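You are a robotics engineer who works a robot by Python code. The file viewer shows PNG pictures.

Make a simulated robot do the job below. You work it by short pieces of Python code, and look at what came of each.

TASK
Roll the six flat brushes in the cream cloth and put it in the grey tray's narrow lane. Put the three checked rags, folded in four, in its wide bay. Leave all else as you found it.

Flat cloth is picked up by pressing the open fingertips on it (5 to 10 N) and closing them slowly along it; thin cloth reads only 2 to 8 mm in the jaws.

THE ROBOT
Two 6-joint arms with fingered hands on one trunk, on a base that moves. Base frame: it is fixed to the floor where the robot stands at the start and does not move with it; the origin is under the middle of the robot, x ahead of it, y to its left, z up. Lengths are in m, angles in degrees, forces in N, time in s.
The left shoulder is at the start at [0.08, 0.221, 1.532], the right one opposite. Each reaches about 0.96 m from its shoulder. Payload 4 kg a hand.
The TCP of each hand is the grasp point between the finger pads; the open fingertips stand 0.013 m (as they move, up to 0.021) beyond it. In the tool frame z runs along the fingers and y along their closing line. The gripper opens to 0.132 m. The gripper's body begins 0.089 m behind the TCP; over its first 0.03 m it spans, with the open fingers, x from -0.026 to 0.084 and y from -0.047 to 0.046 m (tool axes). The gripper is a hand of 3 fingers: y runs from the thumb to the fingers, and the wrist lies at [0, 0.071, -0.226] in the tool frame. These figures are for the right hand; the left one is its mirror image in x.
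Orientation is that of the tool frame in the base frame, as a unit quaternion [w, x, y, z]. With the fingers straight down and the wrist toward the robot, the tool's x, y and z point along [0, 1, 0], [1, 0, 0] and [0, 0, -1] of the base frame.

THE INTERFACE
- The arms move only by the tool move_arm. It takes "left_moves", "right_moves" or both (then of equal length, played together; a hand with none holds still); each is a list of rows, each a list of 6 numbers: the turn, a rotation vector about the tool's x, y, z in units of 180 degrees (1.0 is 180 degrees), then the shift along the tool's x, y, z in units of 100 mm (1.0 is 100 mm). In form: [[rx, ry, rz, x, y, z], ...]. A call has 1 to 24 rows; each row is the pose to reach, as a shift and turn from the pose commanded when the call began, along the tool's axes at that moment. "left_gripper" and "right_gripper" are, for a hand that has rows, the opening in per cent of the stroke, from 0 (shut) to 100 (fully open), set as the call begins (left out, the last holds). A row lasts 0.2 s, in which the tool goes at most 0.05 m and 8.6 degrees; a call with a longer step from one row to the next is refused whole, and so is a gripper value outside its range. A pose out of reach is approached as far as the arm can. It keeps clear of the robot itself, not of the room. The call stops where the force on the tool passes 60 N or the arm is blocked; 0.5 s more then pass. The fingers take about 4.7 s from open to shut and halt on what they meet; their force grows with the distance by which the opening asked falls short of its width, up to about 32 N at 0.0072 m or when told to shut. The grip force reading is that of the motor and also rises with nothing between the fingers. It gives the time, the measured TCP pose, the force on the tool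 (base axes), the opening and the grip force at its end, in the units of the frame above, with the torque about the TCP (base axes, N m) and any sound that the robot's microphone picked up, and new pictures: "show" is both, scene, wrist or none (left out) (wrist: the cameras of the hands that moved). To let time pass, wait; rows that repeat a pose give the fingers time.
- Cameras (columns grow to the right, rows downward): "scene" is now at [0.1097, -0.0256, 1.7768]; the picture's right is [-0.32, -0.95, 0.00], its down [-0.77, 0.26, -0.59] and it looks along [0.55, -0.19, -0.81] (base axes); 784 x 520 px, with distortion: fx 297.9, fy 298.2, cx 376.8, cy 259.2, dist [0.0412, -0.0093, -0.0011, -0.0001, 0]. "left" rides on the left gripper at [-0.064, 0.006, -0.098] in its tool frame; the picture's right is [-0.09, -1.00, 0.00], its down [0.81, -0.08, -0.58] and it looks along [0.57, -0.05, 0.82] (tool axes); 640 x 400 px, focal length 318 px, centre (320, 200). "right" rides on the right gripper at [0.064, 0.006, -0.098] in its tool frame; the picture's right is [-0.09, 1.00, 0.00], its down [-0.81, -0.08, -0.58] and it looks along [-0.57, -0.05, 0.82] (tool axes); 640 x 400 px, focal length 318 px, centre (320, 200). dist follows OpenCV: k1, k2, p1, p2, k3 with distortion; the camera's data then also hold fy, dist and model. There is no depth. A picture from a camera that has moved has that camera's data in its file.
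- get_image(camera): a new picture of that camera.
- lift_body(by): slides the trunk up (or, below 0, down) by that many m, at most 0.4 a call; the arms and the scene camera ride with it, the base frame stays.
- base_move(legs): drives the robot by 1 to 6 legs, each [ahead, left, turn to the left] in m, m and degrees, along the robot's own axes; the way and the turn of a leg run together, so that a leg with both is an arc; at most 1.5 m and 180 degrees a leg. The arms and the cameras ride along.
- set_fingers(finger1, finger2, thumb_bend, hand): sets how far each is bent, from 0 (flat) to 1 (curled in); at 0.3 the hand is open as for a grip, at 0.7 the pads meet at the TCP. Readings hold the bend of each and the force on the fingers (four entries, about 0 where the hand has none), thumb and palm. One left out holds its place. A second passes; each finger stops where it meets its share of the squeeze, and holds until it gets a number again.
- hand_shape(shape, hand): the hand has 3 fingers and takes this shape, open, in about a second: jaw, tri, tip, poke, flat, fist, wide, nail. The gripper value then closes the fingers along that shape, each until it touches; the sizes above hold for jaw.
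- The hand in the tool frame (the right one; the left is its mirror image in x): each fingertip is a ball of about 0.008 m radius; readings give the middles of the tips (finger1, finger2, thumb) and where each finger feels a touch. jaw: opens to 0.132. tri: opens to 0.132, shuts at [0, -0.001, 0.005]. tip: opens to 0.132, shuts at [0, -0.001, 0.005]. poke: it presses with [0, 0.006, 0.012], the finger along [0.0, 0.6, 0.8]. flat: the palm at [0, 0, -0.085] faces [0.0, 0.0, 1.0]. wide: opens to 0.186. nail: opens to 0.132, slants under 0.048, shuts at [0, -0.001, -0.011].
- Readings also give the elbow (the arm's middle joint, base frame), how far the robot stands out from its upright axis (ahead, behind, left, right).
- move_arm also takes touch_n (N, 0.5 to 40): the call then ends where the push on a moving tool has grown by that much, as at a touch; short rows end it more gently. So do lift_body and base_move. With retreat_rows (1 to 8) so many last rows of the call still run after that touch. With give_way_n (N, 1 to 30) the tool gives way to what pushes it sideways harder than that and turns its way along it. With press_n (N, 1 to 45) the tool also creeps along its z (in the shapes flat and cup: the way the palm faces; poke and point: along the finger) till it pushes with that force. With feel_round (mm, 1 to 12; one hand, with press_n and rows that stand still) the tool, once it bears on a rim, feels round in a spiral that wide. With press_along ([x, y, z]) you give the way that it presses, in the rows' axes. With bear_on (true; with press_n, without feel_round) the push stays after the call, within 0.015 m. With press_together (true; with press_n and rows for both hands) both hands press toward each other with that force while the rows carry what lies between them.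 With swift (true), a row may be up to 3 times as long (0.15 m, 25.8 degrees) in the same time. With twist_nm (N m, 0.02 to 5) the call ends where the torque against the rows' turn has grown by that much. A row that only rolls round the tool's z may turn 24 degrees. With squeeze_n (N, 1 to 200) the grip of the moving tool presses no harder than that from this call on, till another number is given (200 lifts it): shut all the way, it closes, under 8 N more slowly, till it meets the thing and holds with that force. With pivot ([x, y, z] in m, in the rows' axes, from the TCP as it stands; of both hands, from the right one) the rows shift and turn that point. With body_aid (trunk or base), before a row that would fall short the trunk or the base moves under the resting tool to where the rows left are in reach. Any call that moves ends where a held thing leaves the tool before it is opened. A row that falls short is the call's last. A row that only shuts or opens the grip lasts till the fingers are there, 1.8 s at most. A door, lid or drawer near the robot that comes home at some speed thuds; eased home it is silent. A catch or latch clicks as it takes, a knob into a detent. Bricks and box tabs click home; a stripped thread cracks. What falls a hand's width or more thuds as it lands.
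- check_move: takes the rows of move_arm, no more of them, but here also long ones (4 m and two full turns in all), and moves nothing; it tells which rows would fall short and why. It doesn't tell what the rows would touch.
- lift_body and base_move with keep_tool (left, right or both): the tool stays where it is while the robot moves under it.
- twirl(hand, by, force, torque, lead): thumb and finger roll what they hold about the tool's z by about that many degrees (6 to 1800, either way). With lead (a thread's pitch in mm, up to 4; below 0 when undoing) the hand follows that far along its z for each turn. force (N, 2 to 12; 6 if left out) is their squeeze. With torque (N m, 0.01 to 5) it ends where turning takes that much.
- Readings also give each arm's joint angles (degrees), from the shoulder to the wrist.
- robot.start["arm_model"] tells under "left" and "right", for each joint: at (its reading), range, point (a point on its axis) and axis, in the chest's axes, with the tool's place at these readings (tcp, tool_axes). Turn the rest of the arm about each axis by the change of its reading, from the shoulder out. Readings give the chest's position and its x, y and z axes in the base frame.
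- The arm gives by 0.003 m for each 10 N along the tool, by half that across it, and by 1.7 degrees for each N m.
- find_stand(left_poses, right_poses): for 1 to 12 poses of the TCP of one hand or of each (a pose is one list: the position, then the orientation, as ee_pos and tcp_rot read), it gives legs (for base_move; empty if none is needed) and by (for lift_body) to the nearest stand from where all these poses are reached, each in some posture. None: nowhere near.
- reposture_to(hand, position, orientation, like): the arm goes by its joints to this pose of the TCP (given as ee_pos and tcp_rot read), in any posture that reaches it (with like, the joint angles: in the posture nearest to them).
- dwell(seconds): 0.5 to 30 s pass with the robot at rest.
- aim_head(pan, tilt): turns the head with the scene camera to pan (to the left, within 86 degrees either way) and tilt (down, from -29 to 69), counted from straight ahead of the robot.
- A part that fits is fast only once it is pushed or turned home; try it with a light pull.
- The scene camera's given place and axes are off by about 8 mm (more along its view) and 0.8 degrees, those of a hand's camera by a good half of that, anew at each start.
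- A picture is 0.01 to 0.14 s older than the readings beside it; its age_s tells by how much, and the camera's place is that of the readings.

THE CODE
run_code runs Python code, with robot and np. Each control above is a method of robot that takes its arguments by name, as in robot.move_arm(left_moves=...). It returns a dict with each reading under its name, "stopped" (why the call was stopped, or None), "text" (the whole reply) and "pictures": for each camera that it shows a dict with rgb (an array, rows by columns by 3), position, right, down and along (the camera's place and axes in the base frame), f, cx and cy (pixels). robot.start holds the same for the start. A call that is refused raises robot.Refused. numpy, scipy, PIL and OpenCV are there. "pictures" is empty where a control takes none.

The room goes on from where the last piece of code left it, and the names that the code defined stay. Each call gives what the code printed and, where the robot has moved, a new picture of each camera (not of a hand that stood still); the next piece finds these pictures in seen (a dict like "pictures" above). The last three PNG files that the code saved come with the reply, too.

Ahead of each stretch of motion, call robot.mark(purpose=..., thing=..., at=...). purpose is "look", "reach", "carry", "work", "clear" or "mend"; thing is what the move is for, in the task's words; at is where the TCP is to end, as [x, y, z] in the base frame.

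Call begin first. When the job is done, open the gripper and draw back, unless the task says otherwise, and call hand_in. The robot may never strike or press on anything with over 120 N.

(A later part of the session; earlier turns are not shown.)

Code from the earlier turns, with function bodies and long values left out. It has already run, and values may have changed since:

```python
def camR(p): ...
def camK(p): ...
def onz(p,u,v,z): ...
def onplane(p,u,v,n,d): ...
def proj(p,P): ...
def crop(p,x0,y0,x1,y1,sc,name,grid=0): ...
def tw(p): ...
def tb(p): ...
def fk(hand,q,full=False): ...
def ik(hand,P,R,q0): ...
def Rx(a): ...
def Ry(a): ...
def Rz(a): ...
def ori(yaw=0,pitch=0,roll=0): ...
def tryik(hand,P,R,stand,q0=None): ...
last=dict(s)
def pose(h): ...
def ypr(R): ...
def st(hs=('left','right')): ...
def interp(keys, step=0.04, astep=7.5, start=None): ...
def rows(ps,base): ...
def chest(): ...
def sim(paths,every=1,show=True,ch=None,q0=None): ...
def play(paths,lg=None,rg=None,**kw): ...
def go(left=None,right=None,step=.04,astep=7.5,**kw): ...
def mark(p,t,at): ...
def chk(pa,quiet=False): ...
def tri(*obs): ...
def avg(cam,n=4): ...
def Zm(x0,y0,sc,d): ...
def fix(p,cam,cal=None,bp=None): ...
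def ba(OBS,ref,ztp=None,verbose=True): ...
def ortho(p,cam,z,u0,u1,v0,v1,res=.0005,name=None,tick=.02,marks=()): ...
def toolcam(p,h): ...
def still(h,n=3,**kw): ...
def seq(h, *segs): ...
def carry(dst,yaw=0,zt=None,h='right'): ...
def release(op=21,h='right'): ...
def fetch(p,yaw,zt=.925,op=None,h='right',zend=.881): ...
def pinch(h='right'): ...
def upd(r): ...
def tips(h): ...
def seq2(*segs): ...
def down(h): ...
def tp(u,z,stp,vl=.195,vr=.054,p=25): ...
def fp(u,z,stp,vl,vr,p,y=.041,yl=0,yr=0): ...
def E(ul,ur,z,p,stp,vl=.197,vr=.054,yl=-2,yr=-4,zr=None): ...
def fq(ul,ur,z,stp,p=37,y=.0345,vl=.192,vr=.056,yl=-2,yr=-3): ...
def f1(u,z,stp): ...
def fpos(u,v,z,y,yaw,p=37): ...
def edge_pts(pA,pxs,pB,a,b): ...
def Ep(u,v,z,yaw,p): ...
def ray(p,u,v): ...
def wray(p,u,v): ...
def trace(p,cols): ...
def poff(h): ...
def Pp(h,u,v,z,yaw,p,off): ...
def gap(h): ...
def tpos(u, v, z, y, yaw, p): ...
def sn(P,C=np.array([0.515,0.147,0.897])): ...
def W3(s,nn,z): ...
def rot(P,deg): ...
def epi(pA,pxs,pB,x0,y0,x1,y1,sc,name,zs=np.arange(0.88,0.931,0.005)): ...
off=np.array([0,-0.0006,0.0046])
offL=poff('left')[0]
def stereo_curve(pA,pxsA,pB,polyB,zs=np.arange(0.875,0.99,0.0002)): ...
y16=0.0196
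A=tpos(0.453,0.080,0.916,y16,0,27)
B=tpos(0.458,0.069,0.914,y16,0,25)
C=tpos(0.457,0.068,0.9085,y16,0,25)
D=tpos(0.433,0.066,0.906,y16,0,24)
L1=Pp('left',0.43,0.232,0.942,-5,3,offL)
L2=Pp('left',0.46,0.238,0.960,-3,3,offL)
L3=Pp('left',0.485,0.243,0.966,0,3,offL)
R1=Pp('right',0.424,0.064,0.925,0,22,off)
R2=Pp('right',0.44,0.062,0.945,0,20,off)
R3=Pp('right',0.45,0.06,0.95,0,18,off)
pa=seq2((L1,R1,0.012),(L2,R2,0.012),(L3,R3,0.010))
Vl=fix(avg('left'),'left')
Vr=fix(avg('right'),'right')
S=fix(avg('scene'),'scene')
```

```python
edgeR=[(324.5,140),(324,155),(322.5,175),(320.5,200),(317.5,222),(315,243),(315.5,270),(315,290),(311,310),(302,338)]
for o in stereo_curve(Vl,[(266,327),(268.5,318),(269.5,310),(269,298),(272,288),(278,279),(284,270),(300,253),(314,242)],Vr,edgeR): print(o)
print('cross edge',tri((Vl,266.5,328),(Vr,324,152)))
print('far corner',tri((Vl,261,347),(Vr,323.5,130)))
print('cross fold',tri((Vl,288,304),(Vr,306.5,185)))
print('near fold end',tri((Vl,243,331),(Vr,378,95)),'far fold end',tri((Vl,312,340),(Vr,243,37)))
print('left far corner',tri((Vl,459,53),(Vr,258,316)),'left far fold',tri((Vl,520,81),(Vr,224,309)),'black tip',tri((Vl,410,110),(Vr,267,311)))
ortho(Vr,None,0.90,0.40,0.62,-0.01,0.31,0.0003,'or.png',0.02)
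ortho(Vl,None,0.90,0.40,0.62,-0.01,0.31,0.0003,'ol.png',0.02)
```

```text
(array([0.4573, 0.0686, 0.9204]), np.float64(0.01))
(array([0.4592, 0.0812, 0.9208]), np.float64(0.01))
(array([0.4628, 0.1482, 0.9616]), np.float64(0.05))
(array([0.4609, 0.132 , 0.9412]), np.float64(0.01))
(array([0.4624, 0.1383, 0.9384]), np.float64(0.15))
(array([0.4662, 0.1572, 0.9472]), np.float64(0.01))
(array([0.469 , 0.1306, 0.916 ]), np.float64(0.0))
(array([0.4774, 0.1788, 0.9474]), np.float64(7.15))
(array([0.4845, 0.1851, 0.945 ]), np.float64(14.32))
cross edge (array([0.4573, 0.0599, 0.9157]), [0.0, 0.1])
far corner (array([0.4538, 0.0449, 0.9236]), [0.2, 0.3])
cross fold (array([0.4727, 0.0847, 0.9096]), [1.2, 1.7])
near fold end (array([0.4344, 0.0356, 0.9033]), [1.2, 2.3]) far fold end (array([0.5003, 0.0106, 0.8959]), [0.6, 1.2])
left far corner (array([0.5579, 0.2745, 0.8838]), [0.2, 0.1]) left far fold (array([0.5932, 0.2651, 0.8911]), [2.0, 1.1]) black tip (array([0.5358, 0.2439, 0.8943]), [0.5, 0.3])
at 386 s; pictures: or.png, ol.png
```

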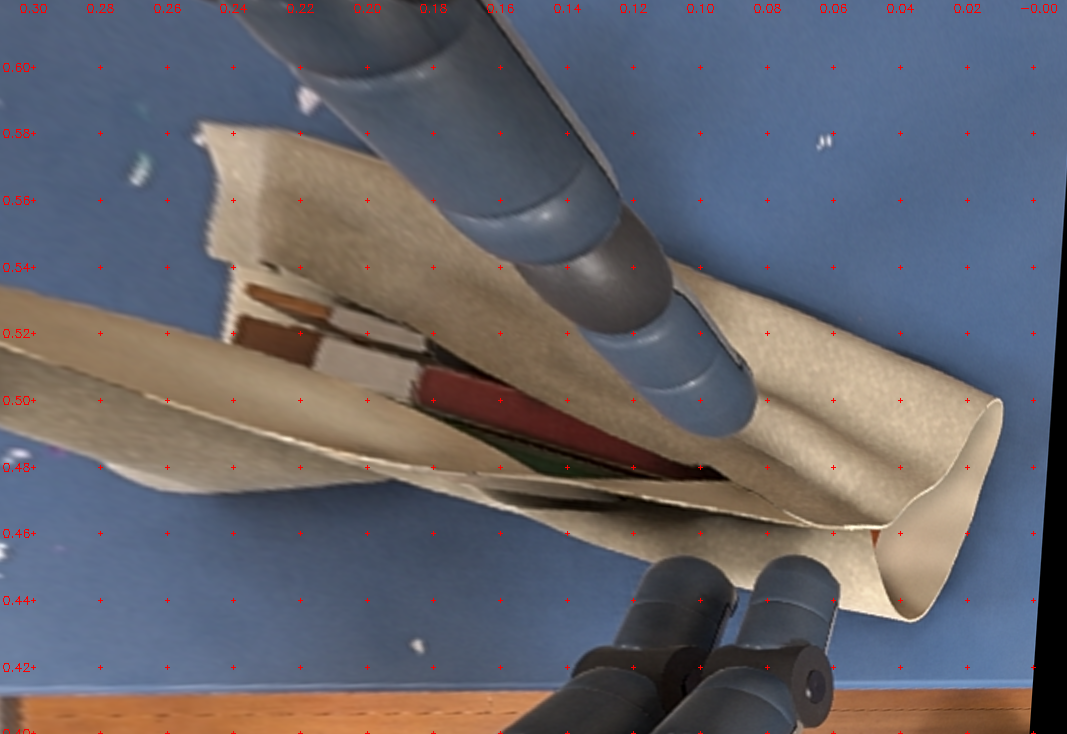

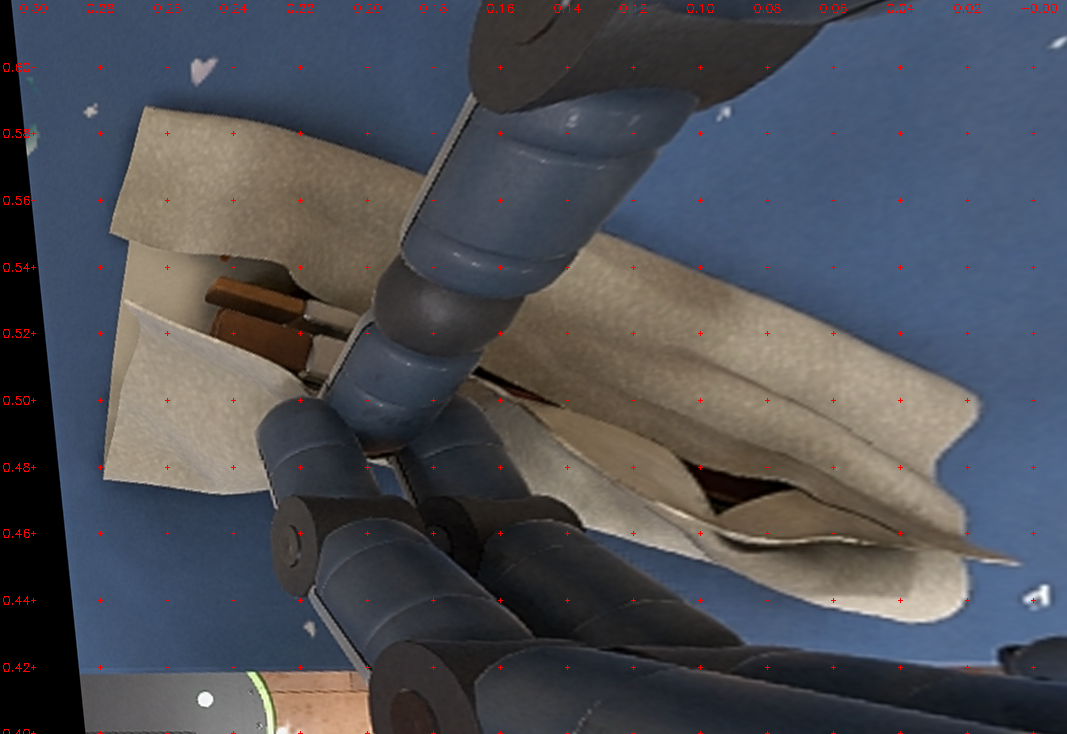

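```python
mark('mend','cream cloth',(0.460,0.089,0.921))
A=Pp('right',0.459,0.086,0.938,-3,9,off); B=Pp('right',0.460,0.089,0.917,-3,6,off)
pa=seq('right',(*A,0.02),(*B,0.012))
chk(pa)
r=play(pa)
st(); print(tips('right'))
Vl=fix(avg('left'),'left'); Vr=fix(avg('right'),'right')
crop(Vl,200,230,360,380,7,'l.png'); crop(Vr,180,0,460,300,3.6,'r.png')
```

```text
every row is in reach
right fingertips at the last pose, as now bent (base frame): [[0.441, -0.074, 0.915], [0.45, -0.052, 0.915], [0.481, -0.078, 0.92]]
t 387.4 stopped None
left [0.4853 0.2431 0.9691] ypr [0.2 2.9 0.2] F [-0.3 -0.9 -0.2] open 0.0 grip 32.2 [0.0, 0.0, 0.0, 0.0, 0.1, 0.0] q [-30.1, -3.2, 0.0, 122.8, -20.4, -81.4, -153.9]
right [0.4583 0.0899 0.9219] ypr [-3.1  5.9  0.2] F [-1.1 -0.3 -0.5] open 0.0218 grip 0.1 [0.1, 0.0, 0.0, 0.0, 0.1, 0.0] q [-26.7, -14.1, 0.0, 124.0, -22.1, -69.5, -149.8]
[[0.4402 0.079  0.9148]
 [0.4399 0.1028 0.9152]
 [0.4789 0.0887 0.9198]]
at 387 s; pictures: scene, right, l.png, r.png
```

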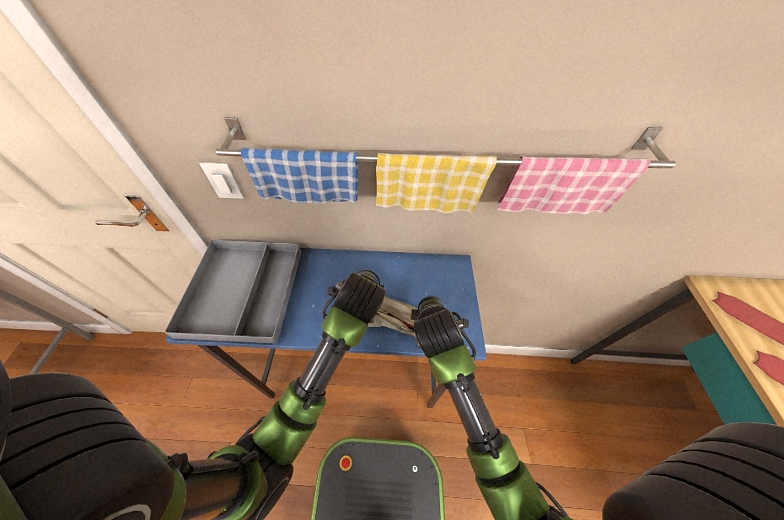

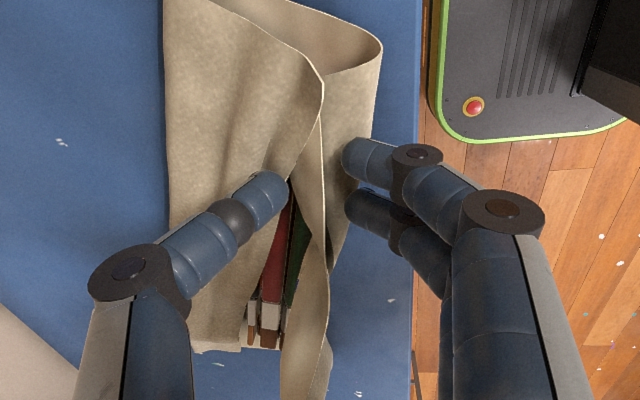

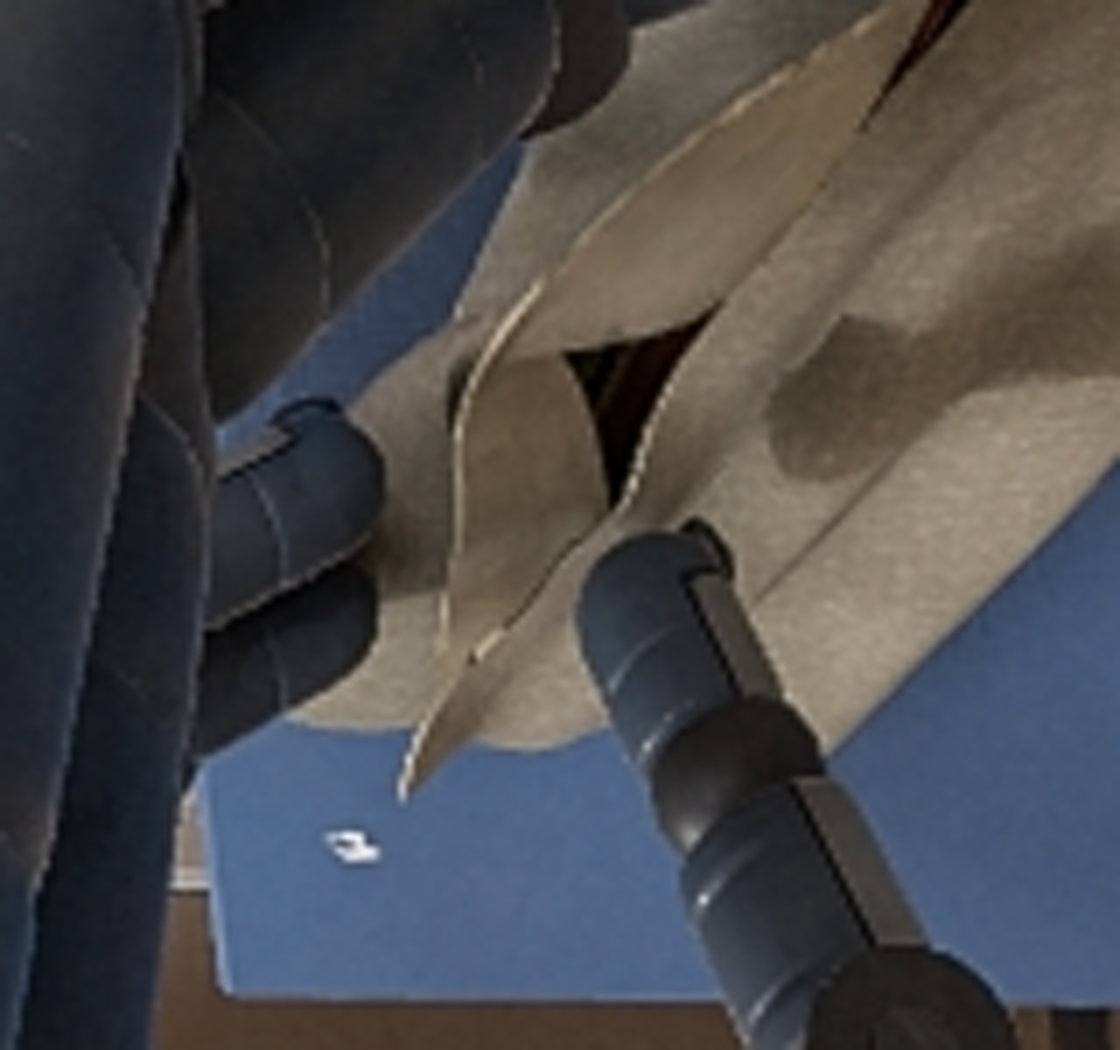

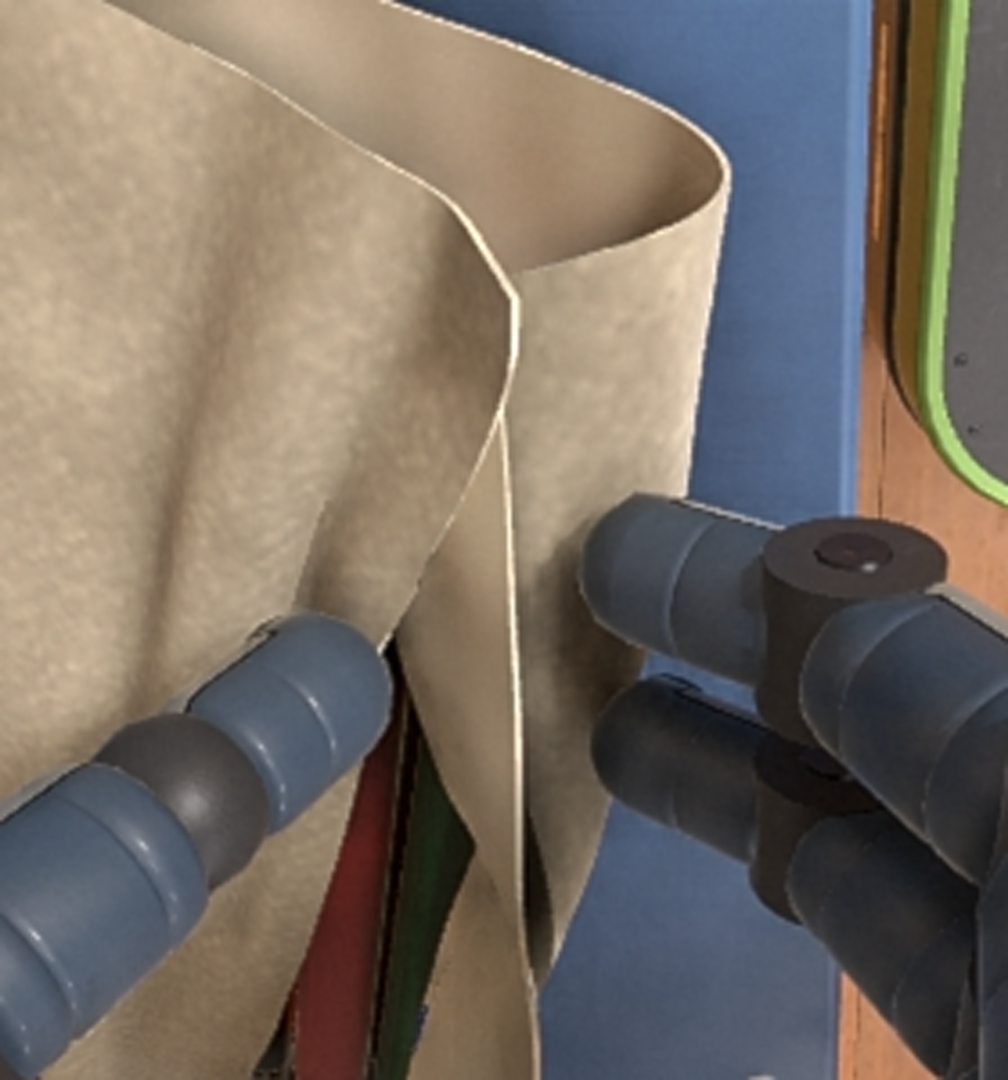

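```python
r=upd(robot.move_arm(right_moves=[[0,0,0,0,0,0.008]]*3,right_gripper=0,squeeze_n=200))
st(); print(tips('right'),gap('right'),gap('left'))
Vl=fix(avg('left'),'left'); Vr=fix(avg('right'),'right')
crop(Vl,200,230,360,380,7,'l.png'); crop(Vr,180,0,460,300,3.6,'r.png')
```

```text
t 389.3 stopped None
left [0.4852 0.2431 0.9692] ypr [0.2 2.9 0.2] F [-0.2 -0.7 -0.1] open 0.0 grip 33.0 [0.0, 0.0, 0.0, 0.0, 0.0, 0.0] q [-30.1, -3.2, 0.0, 122.8, -20.4, -81.4, -153.9]
right [0.4581 0.0898 0.9214] ypr [-3.1  5.9  0.2] F [-0.9 -0.1 -0.3] open 0.0 grip 32.3 [0.0, 0.0, 0.0, 0.0, 0.0, 0.1] q [-26.7, -14.2, 0.0, 124.0, -22.1, -69.4, -149.7]
[[0.4543 0.0782 0.9152]
 [0.4553 0.1022 0.9148]
 [0.4642 0.0899 0.9178]] 0.0098 0.0068
at 389 s; pictures: scene, right, l.png, r.png
```

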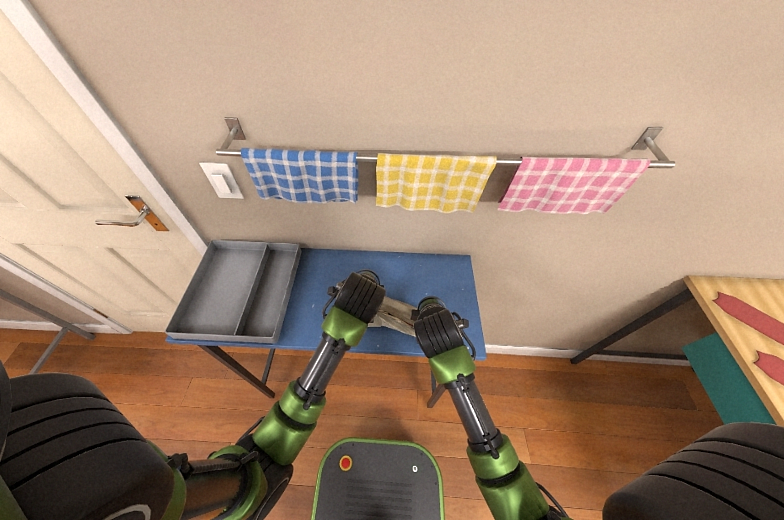

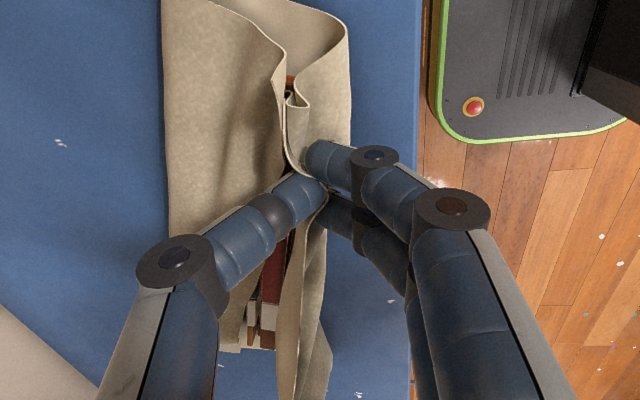

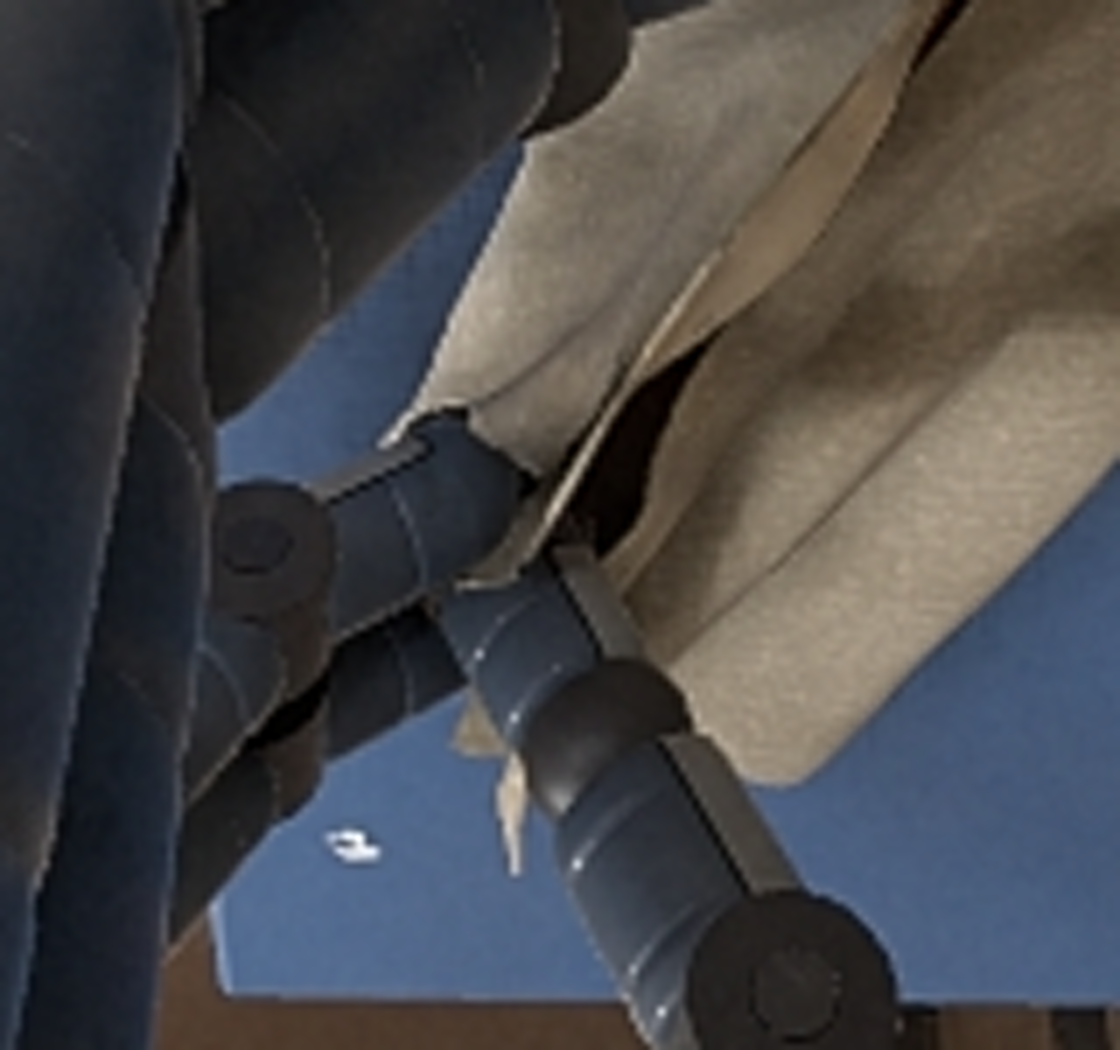

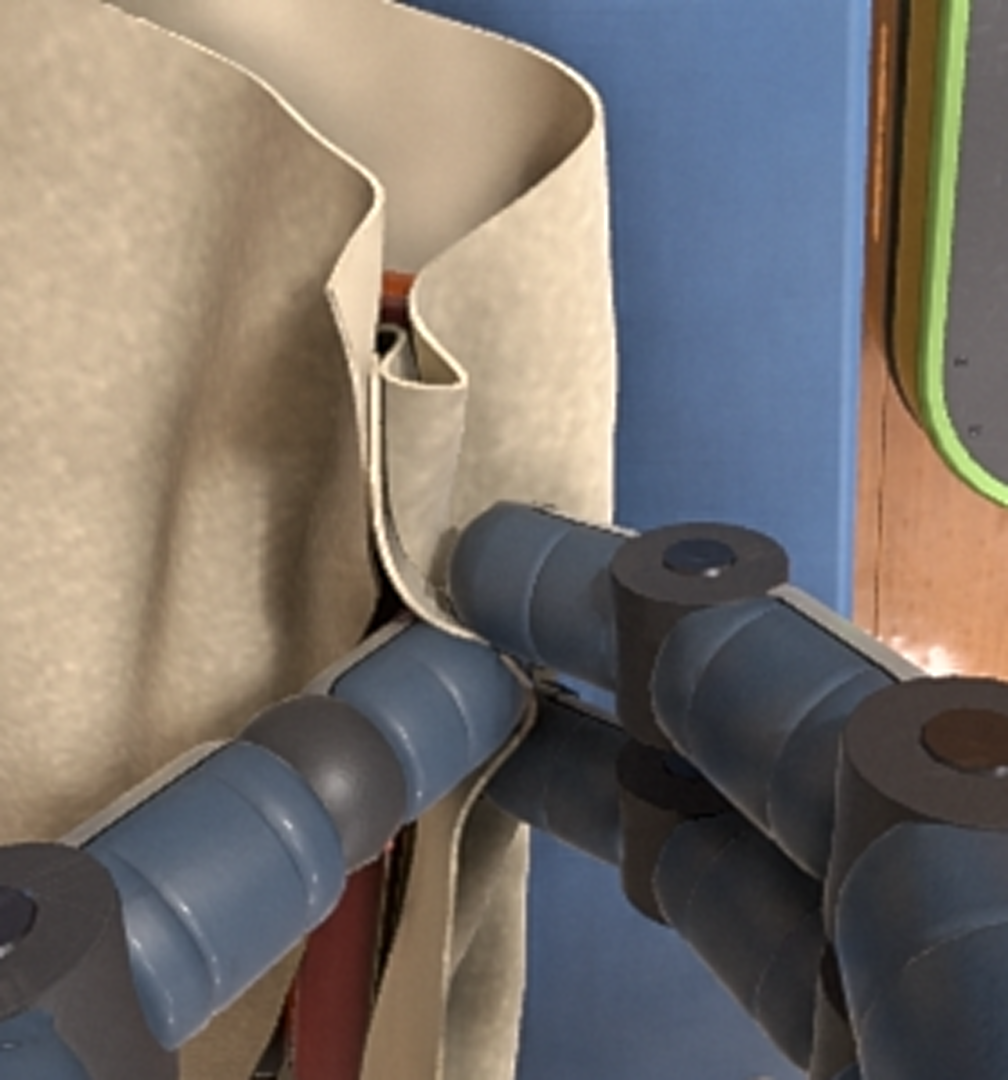

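```python
offR=poff('right')[0]; print(offR)
mark('mend','cream cloth',(0.448,0.088,0.95))
A=Pp('right',0.452,0.089,0.930,-5,6,offR); B=Pp('right',0.446,0.088,0.945,-8,6,offR)
pa=seq('right',(*A,0.007),(*B,0.007))
r=play(pa)
st(); print(tips('right'),gap('right'),gap('left'))
Vl=fix(avg('left'),'left'); Vr=fix(avg('right'),'right')
crop(Vl,180,20,540,400,3,'l.png'); crop(Vr,140,0,460,400,2.8,'r.png')
```

```text
[-0.0003 -0.0009  0.0051]
t 391.1 stopped None
left [0.4852 0.2431 0.9693] ypr [0.2 2.9 0.2] F [-0.4 -0.8 -0.1] open 0.0 grip 32.4 [0.0, 0.0, 0.0, 0.0, 0.0, 0.2] q [-30.1, -3.2, 0.0, 122.8, -20.4, -81.4, -153.9]
right [0.445  0.088  0.9496] ypr [-7.8  5.7 -0.2] F [-1.1  0.  -0.7] open 0.0 grip 31.1 [0.0, 0.0, 0.0, 0.0, 0.0, 0.0] q [-28.9, -14.2, 0.0, 128.9, -25.8, -76.5, -145.6]
[[0.4403 0.0767 0.9434]
 [0.4432 0.1006 0.943 ]
 [0.4511 0.0876 0.946 ]] 0.0098 0.0068
at 391 s; pictures: scene, right, l.png, r.png
```

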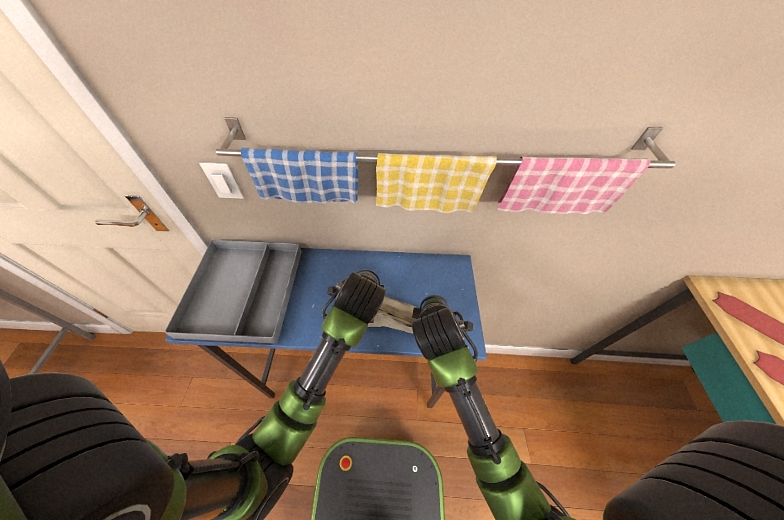

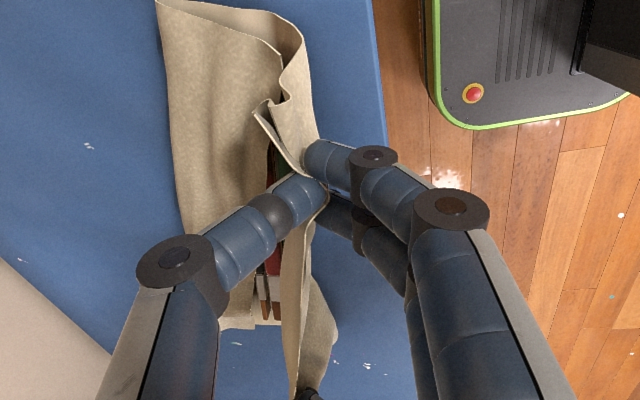

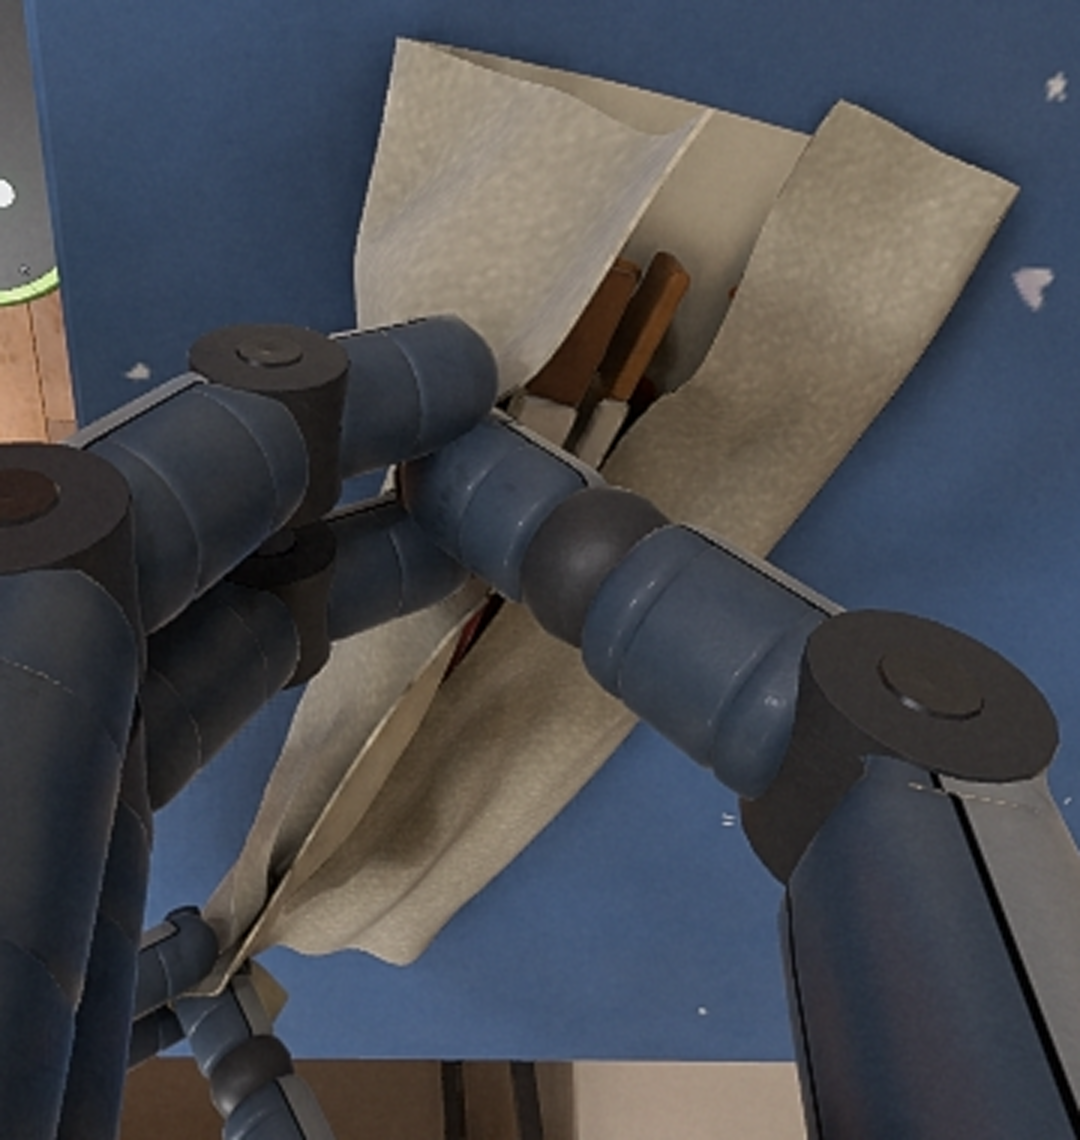

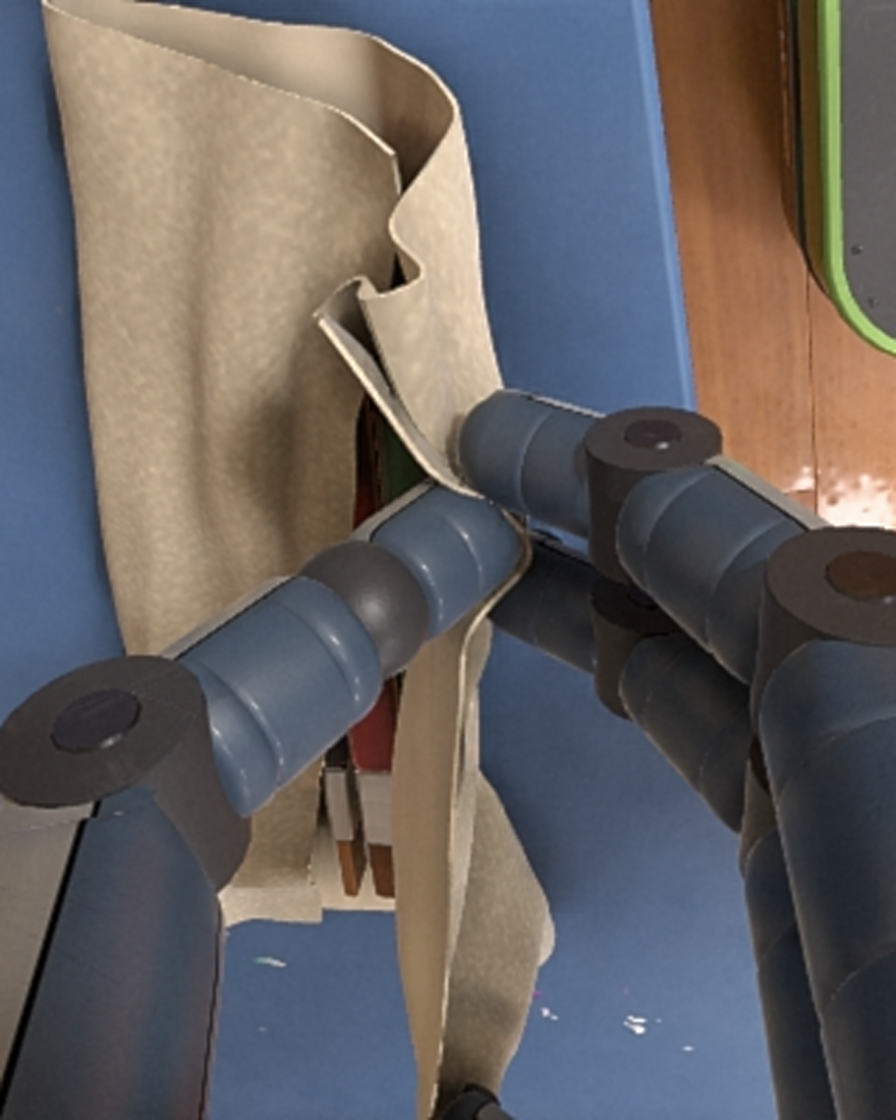

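```python
mark('work','cream cloth',(0.52,0.228,0.98))
L1=Pp('left',0.502,0.236,0.972,-5,0,offL); L2=Pp('left',0.522,0.229,0.976,-10,-3,offL)
R1=Pp('right',0.462,0.085,0.951,-12,2,offR); R2=Pp('right',0.482,0.079,0.953,-15,-2,offR)
pa=seq2((L1,R1,0.007),(L2,R2,0.007))
chk(pa)
r=play(pa)
st(); print(gap('right'),gap('left'))
Vl=fix(avg('left'),'left'); Vr=fix(avg('right'),'right')
crop(Vl,140,0,500,400,2.8,'l.png'); crop(Vr,160,0,480,400,2.8,'r.png')
```

```text
every row is in reach
left fingertips at the last pose, as now bent (base frame): [[0.571, 0.052, 0.975], [0.56, 0.03, 0.977], [0.571, 0.038, 0.978]]
right fingertips at the last pose, as now bent (base frame): [[0.469, -0.096, 0.953], [0.483, -0.076, 0.953], [0.483, -0.09, 0.954]]
t 393.3 stopped None
left [0.5219 0.2289 0.9794] ypr [-10.1  -2.9   0.1] F [-0.4 -0.5 -0.5] open 0.0 grip 32.2 [0.0, 0.0, 0.1, 0.0, 0.1, 0.0] q [-25.8, 5.8, 0.0, 115.7, -9.0, -85.3, -166.6]
right [0.4813 0.0785 0.9584] ypr [-15.2  -2.    0.2] F [ 0.1  0.3 -0.4] open 0.0 grip 31.3 [0.1, 0.0, 0.0, 0.1, 0.0, 0.0] q [-22.9, -3.8, 0.0, 122.6, -22.8, -87.5, -147.2]
0.0082 0.0068
at 394 s; pictures: scene, right, left, l.png, r.png
```

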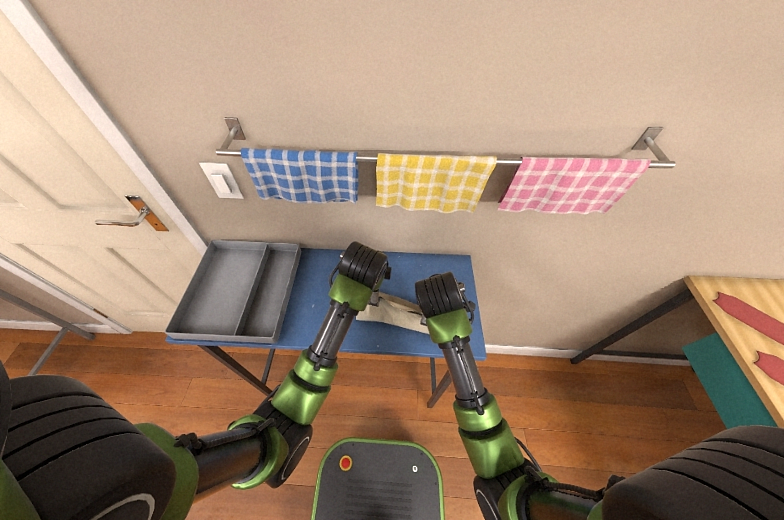

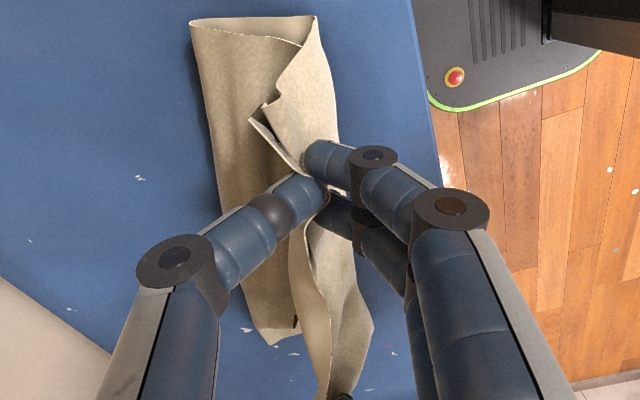

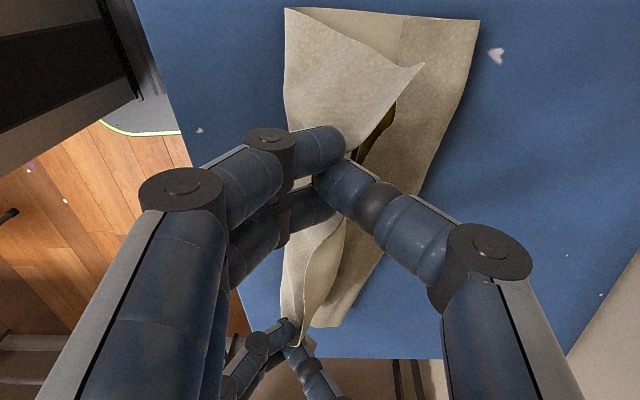

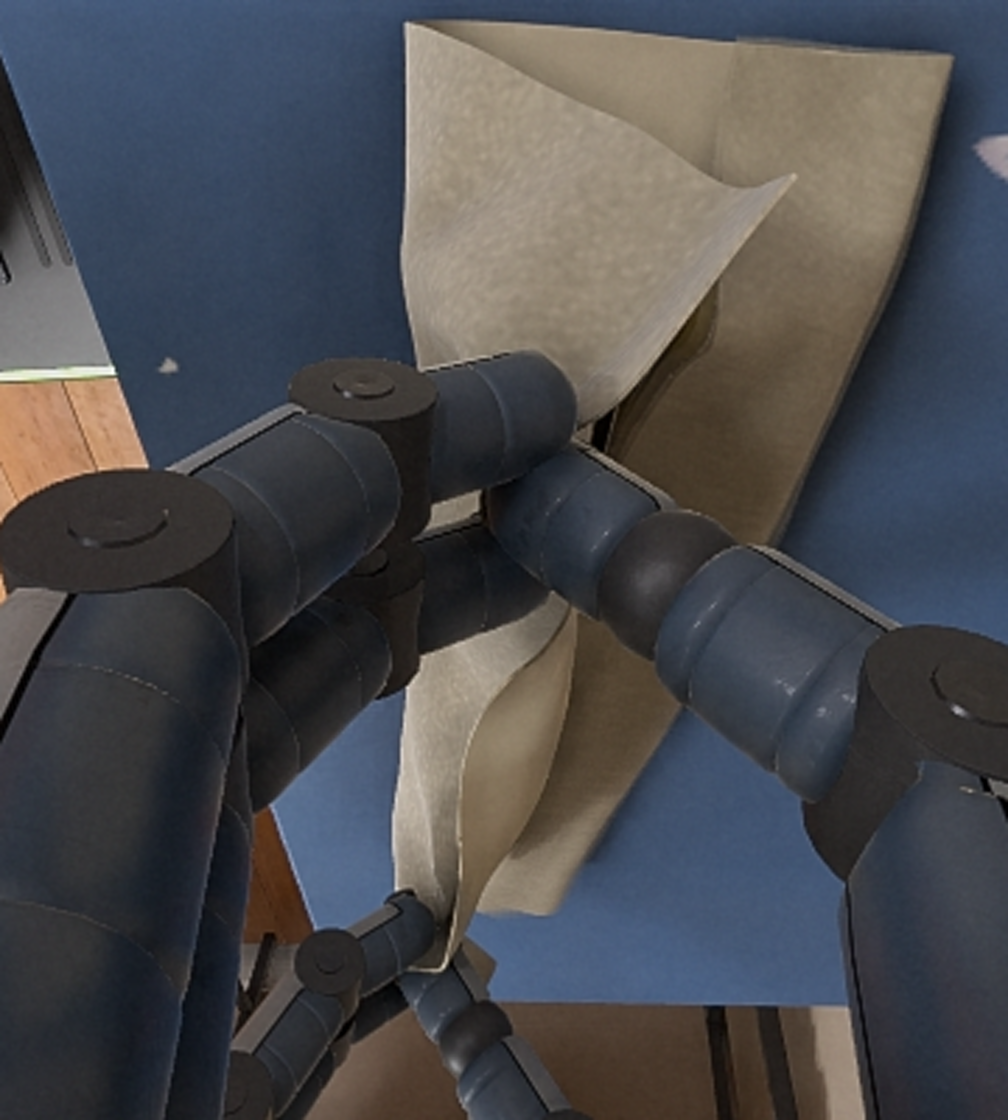

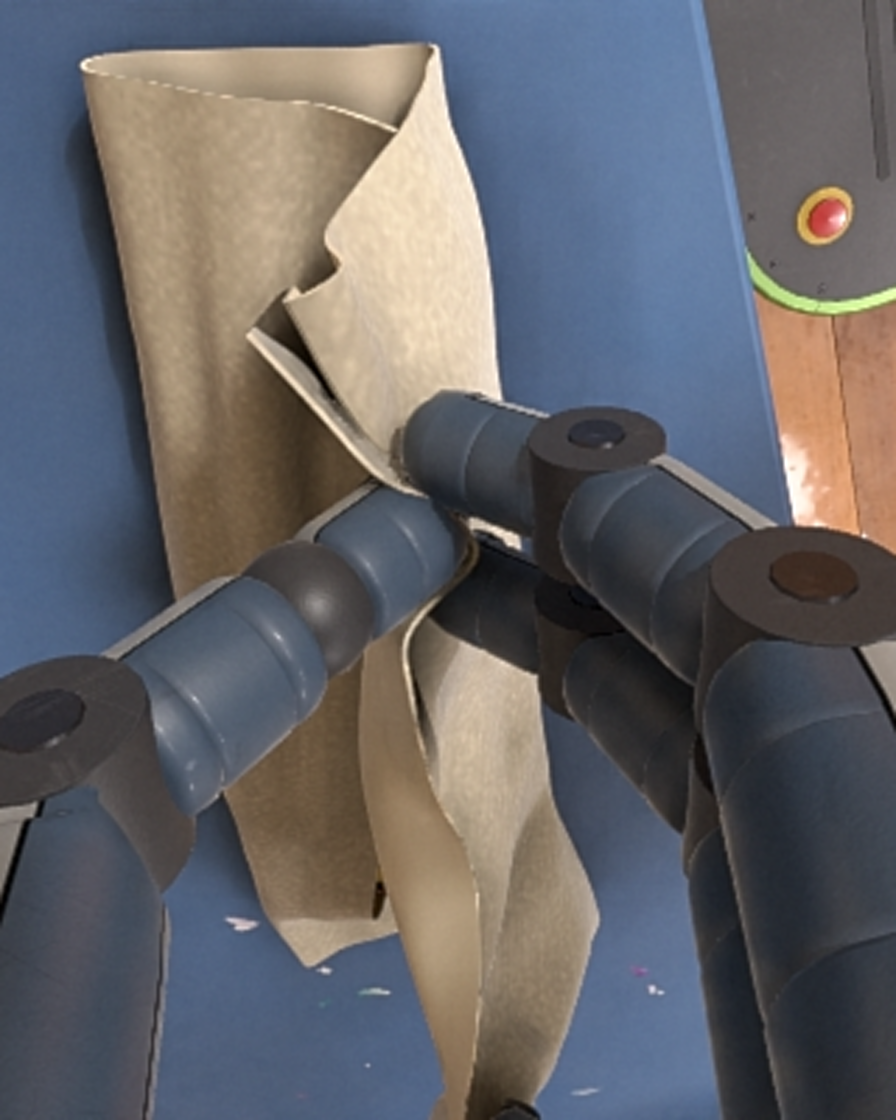

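```python
L1=Pp('left',0.535,0.226,0.998,-12,-3,offL)
R1=Pp('right',0.490,0.078,0.958,-15,-2,offR)
pa=seq2((L1,R1,0.005))
chk(pa)
r=play(pa)
st(); print(gap('right'),gap('left'))
Vl=fix(avg('left'),'left'); Vr=fix(avg('right'),'right'); S=fix(avg('scene'),'scene')
crop(Vl,180,0,500,400,2.8,'l.png'); crop(Vr,160,0,480,400,2.8,'r.png')
```

```text
every row is in reach
left fingertips at the last pose, as now bent (base frame): [[0.583, 0.044, 0.997], [0.571, 0.023, 0.999], [0.583, 0.03, 1.0]]
right fingertips at the last pose, as now bent (base frame): [[0.477, -0.099, 0.957], [0.49, -0.079, 0.957], [0.49, -0.094, 0.959]]
t 395.3 stopped None
left [0.535  0.2255 1.0015] ypr [-11.7  -3.1  -0.2] F [-0.4 -0.7 -1.1] open 0.0 grip 31.9 [0.1, 0.0, 0.0, 0.0, 0.2, 0.1] q [-25.0, 9.1, 0.0, 115.6, -7.3, -88.2, -168.9]
right [0.4894 0.0782 0.9628] ypr [-15.1  -2.    0.1] F [-0.5  0.1 -0.3] open 0.0 grip 32.0 [0.1, 0.1, 0.0, 0.0, 0.1, 0.0] q [-22.4, -2.4, 0.0, 122.0, -22.5, -88.0, -148.0]
0.0082 0.0068
at 395 s; pictures: scene, right, left, l.png, r.png
```

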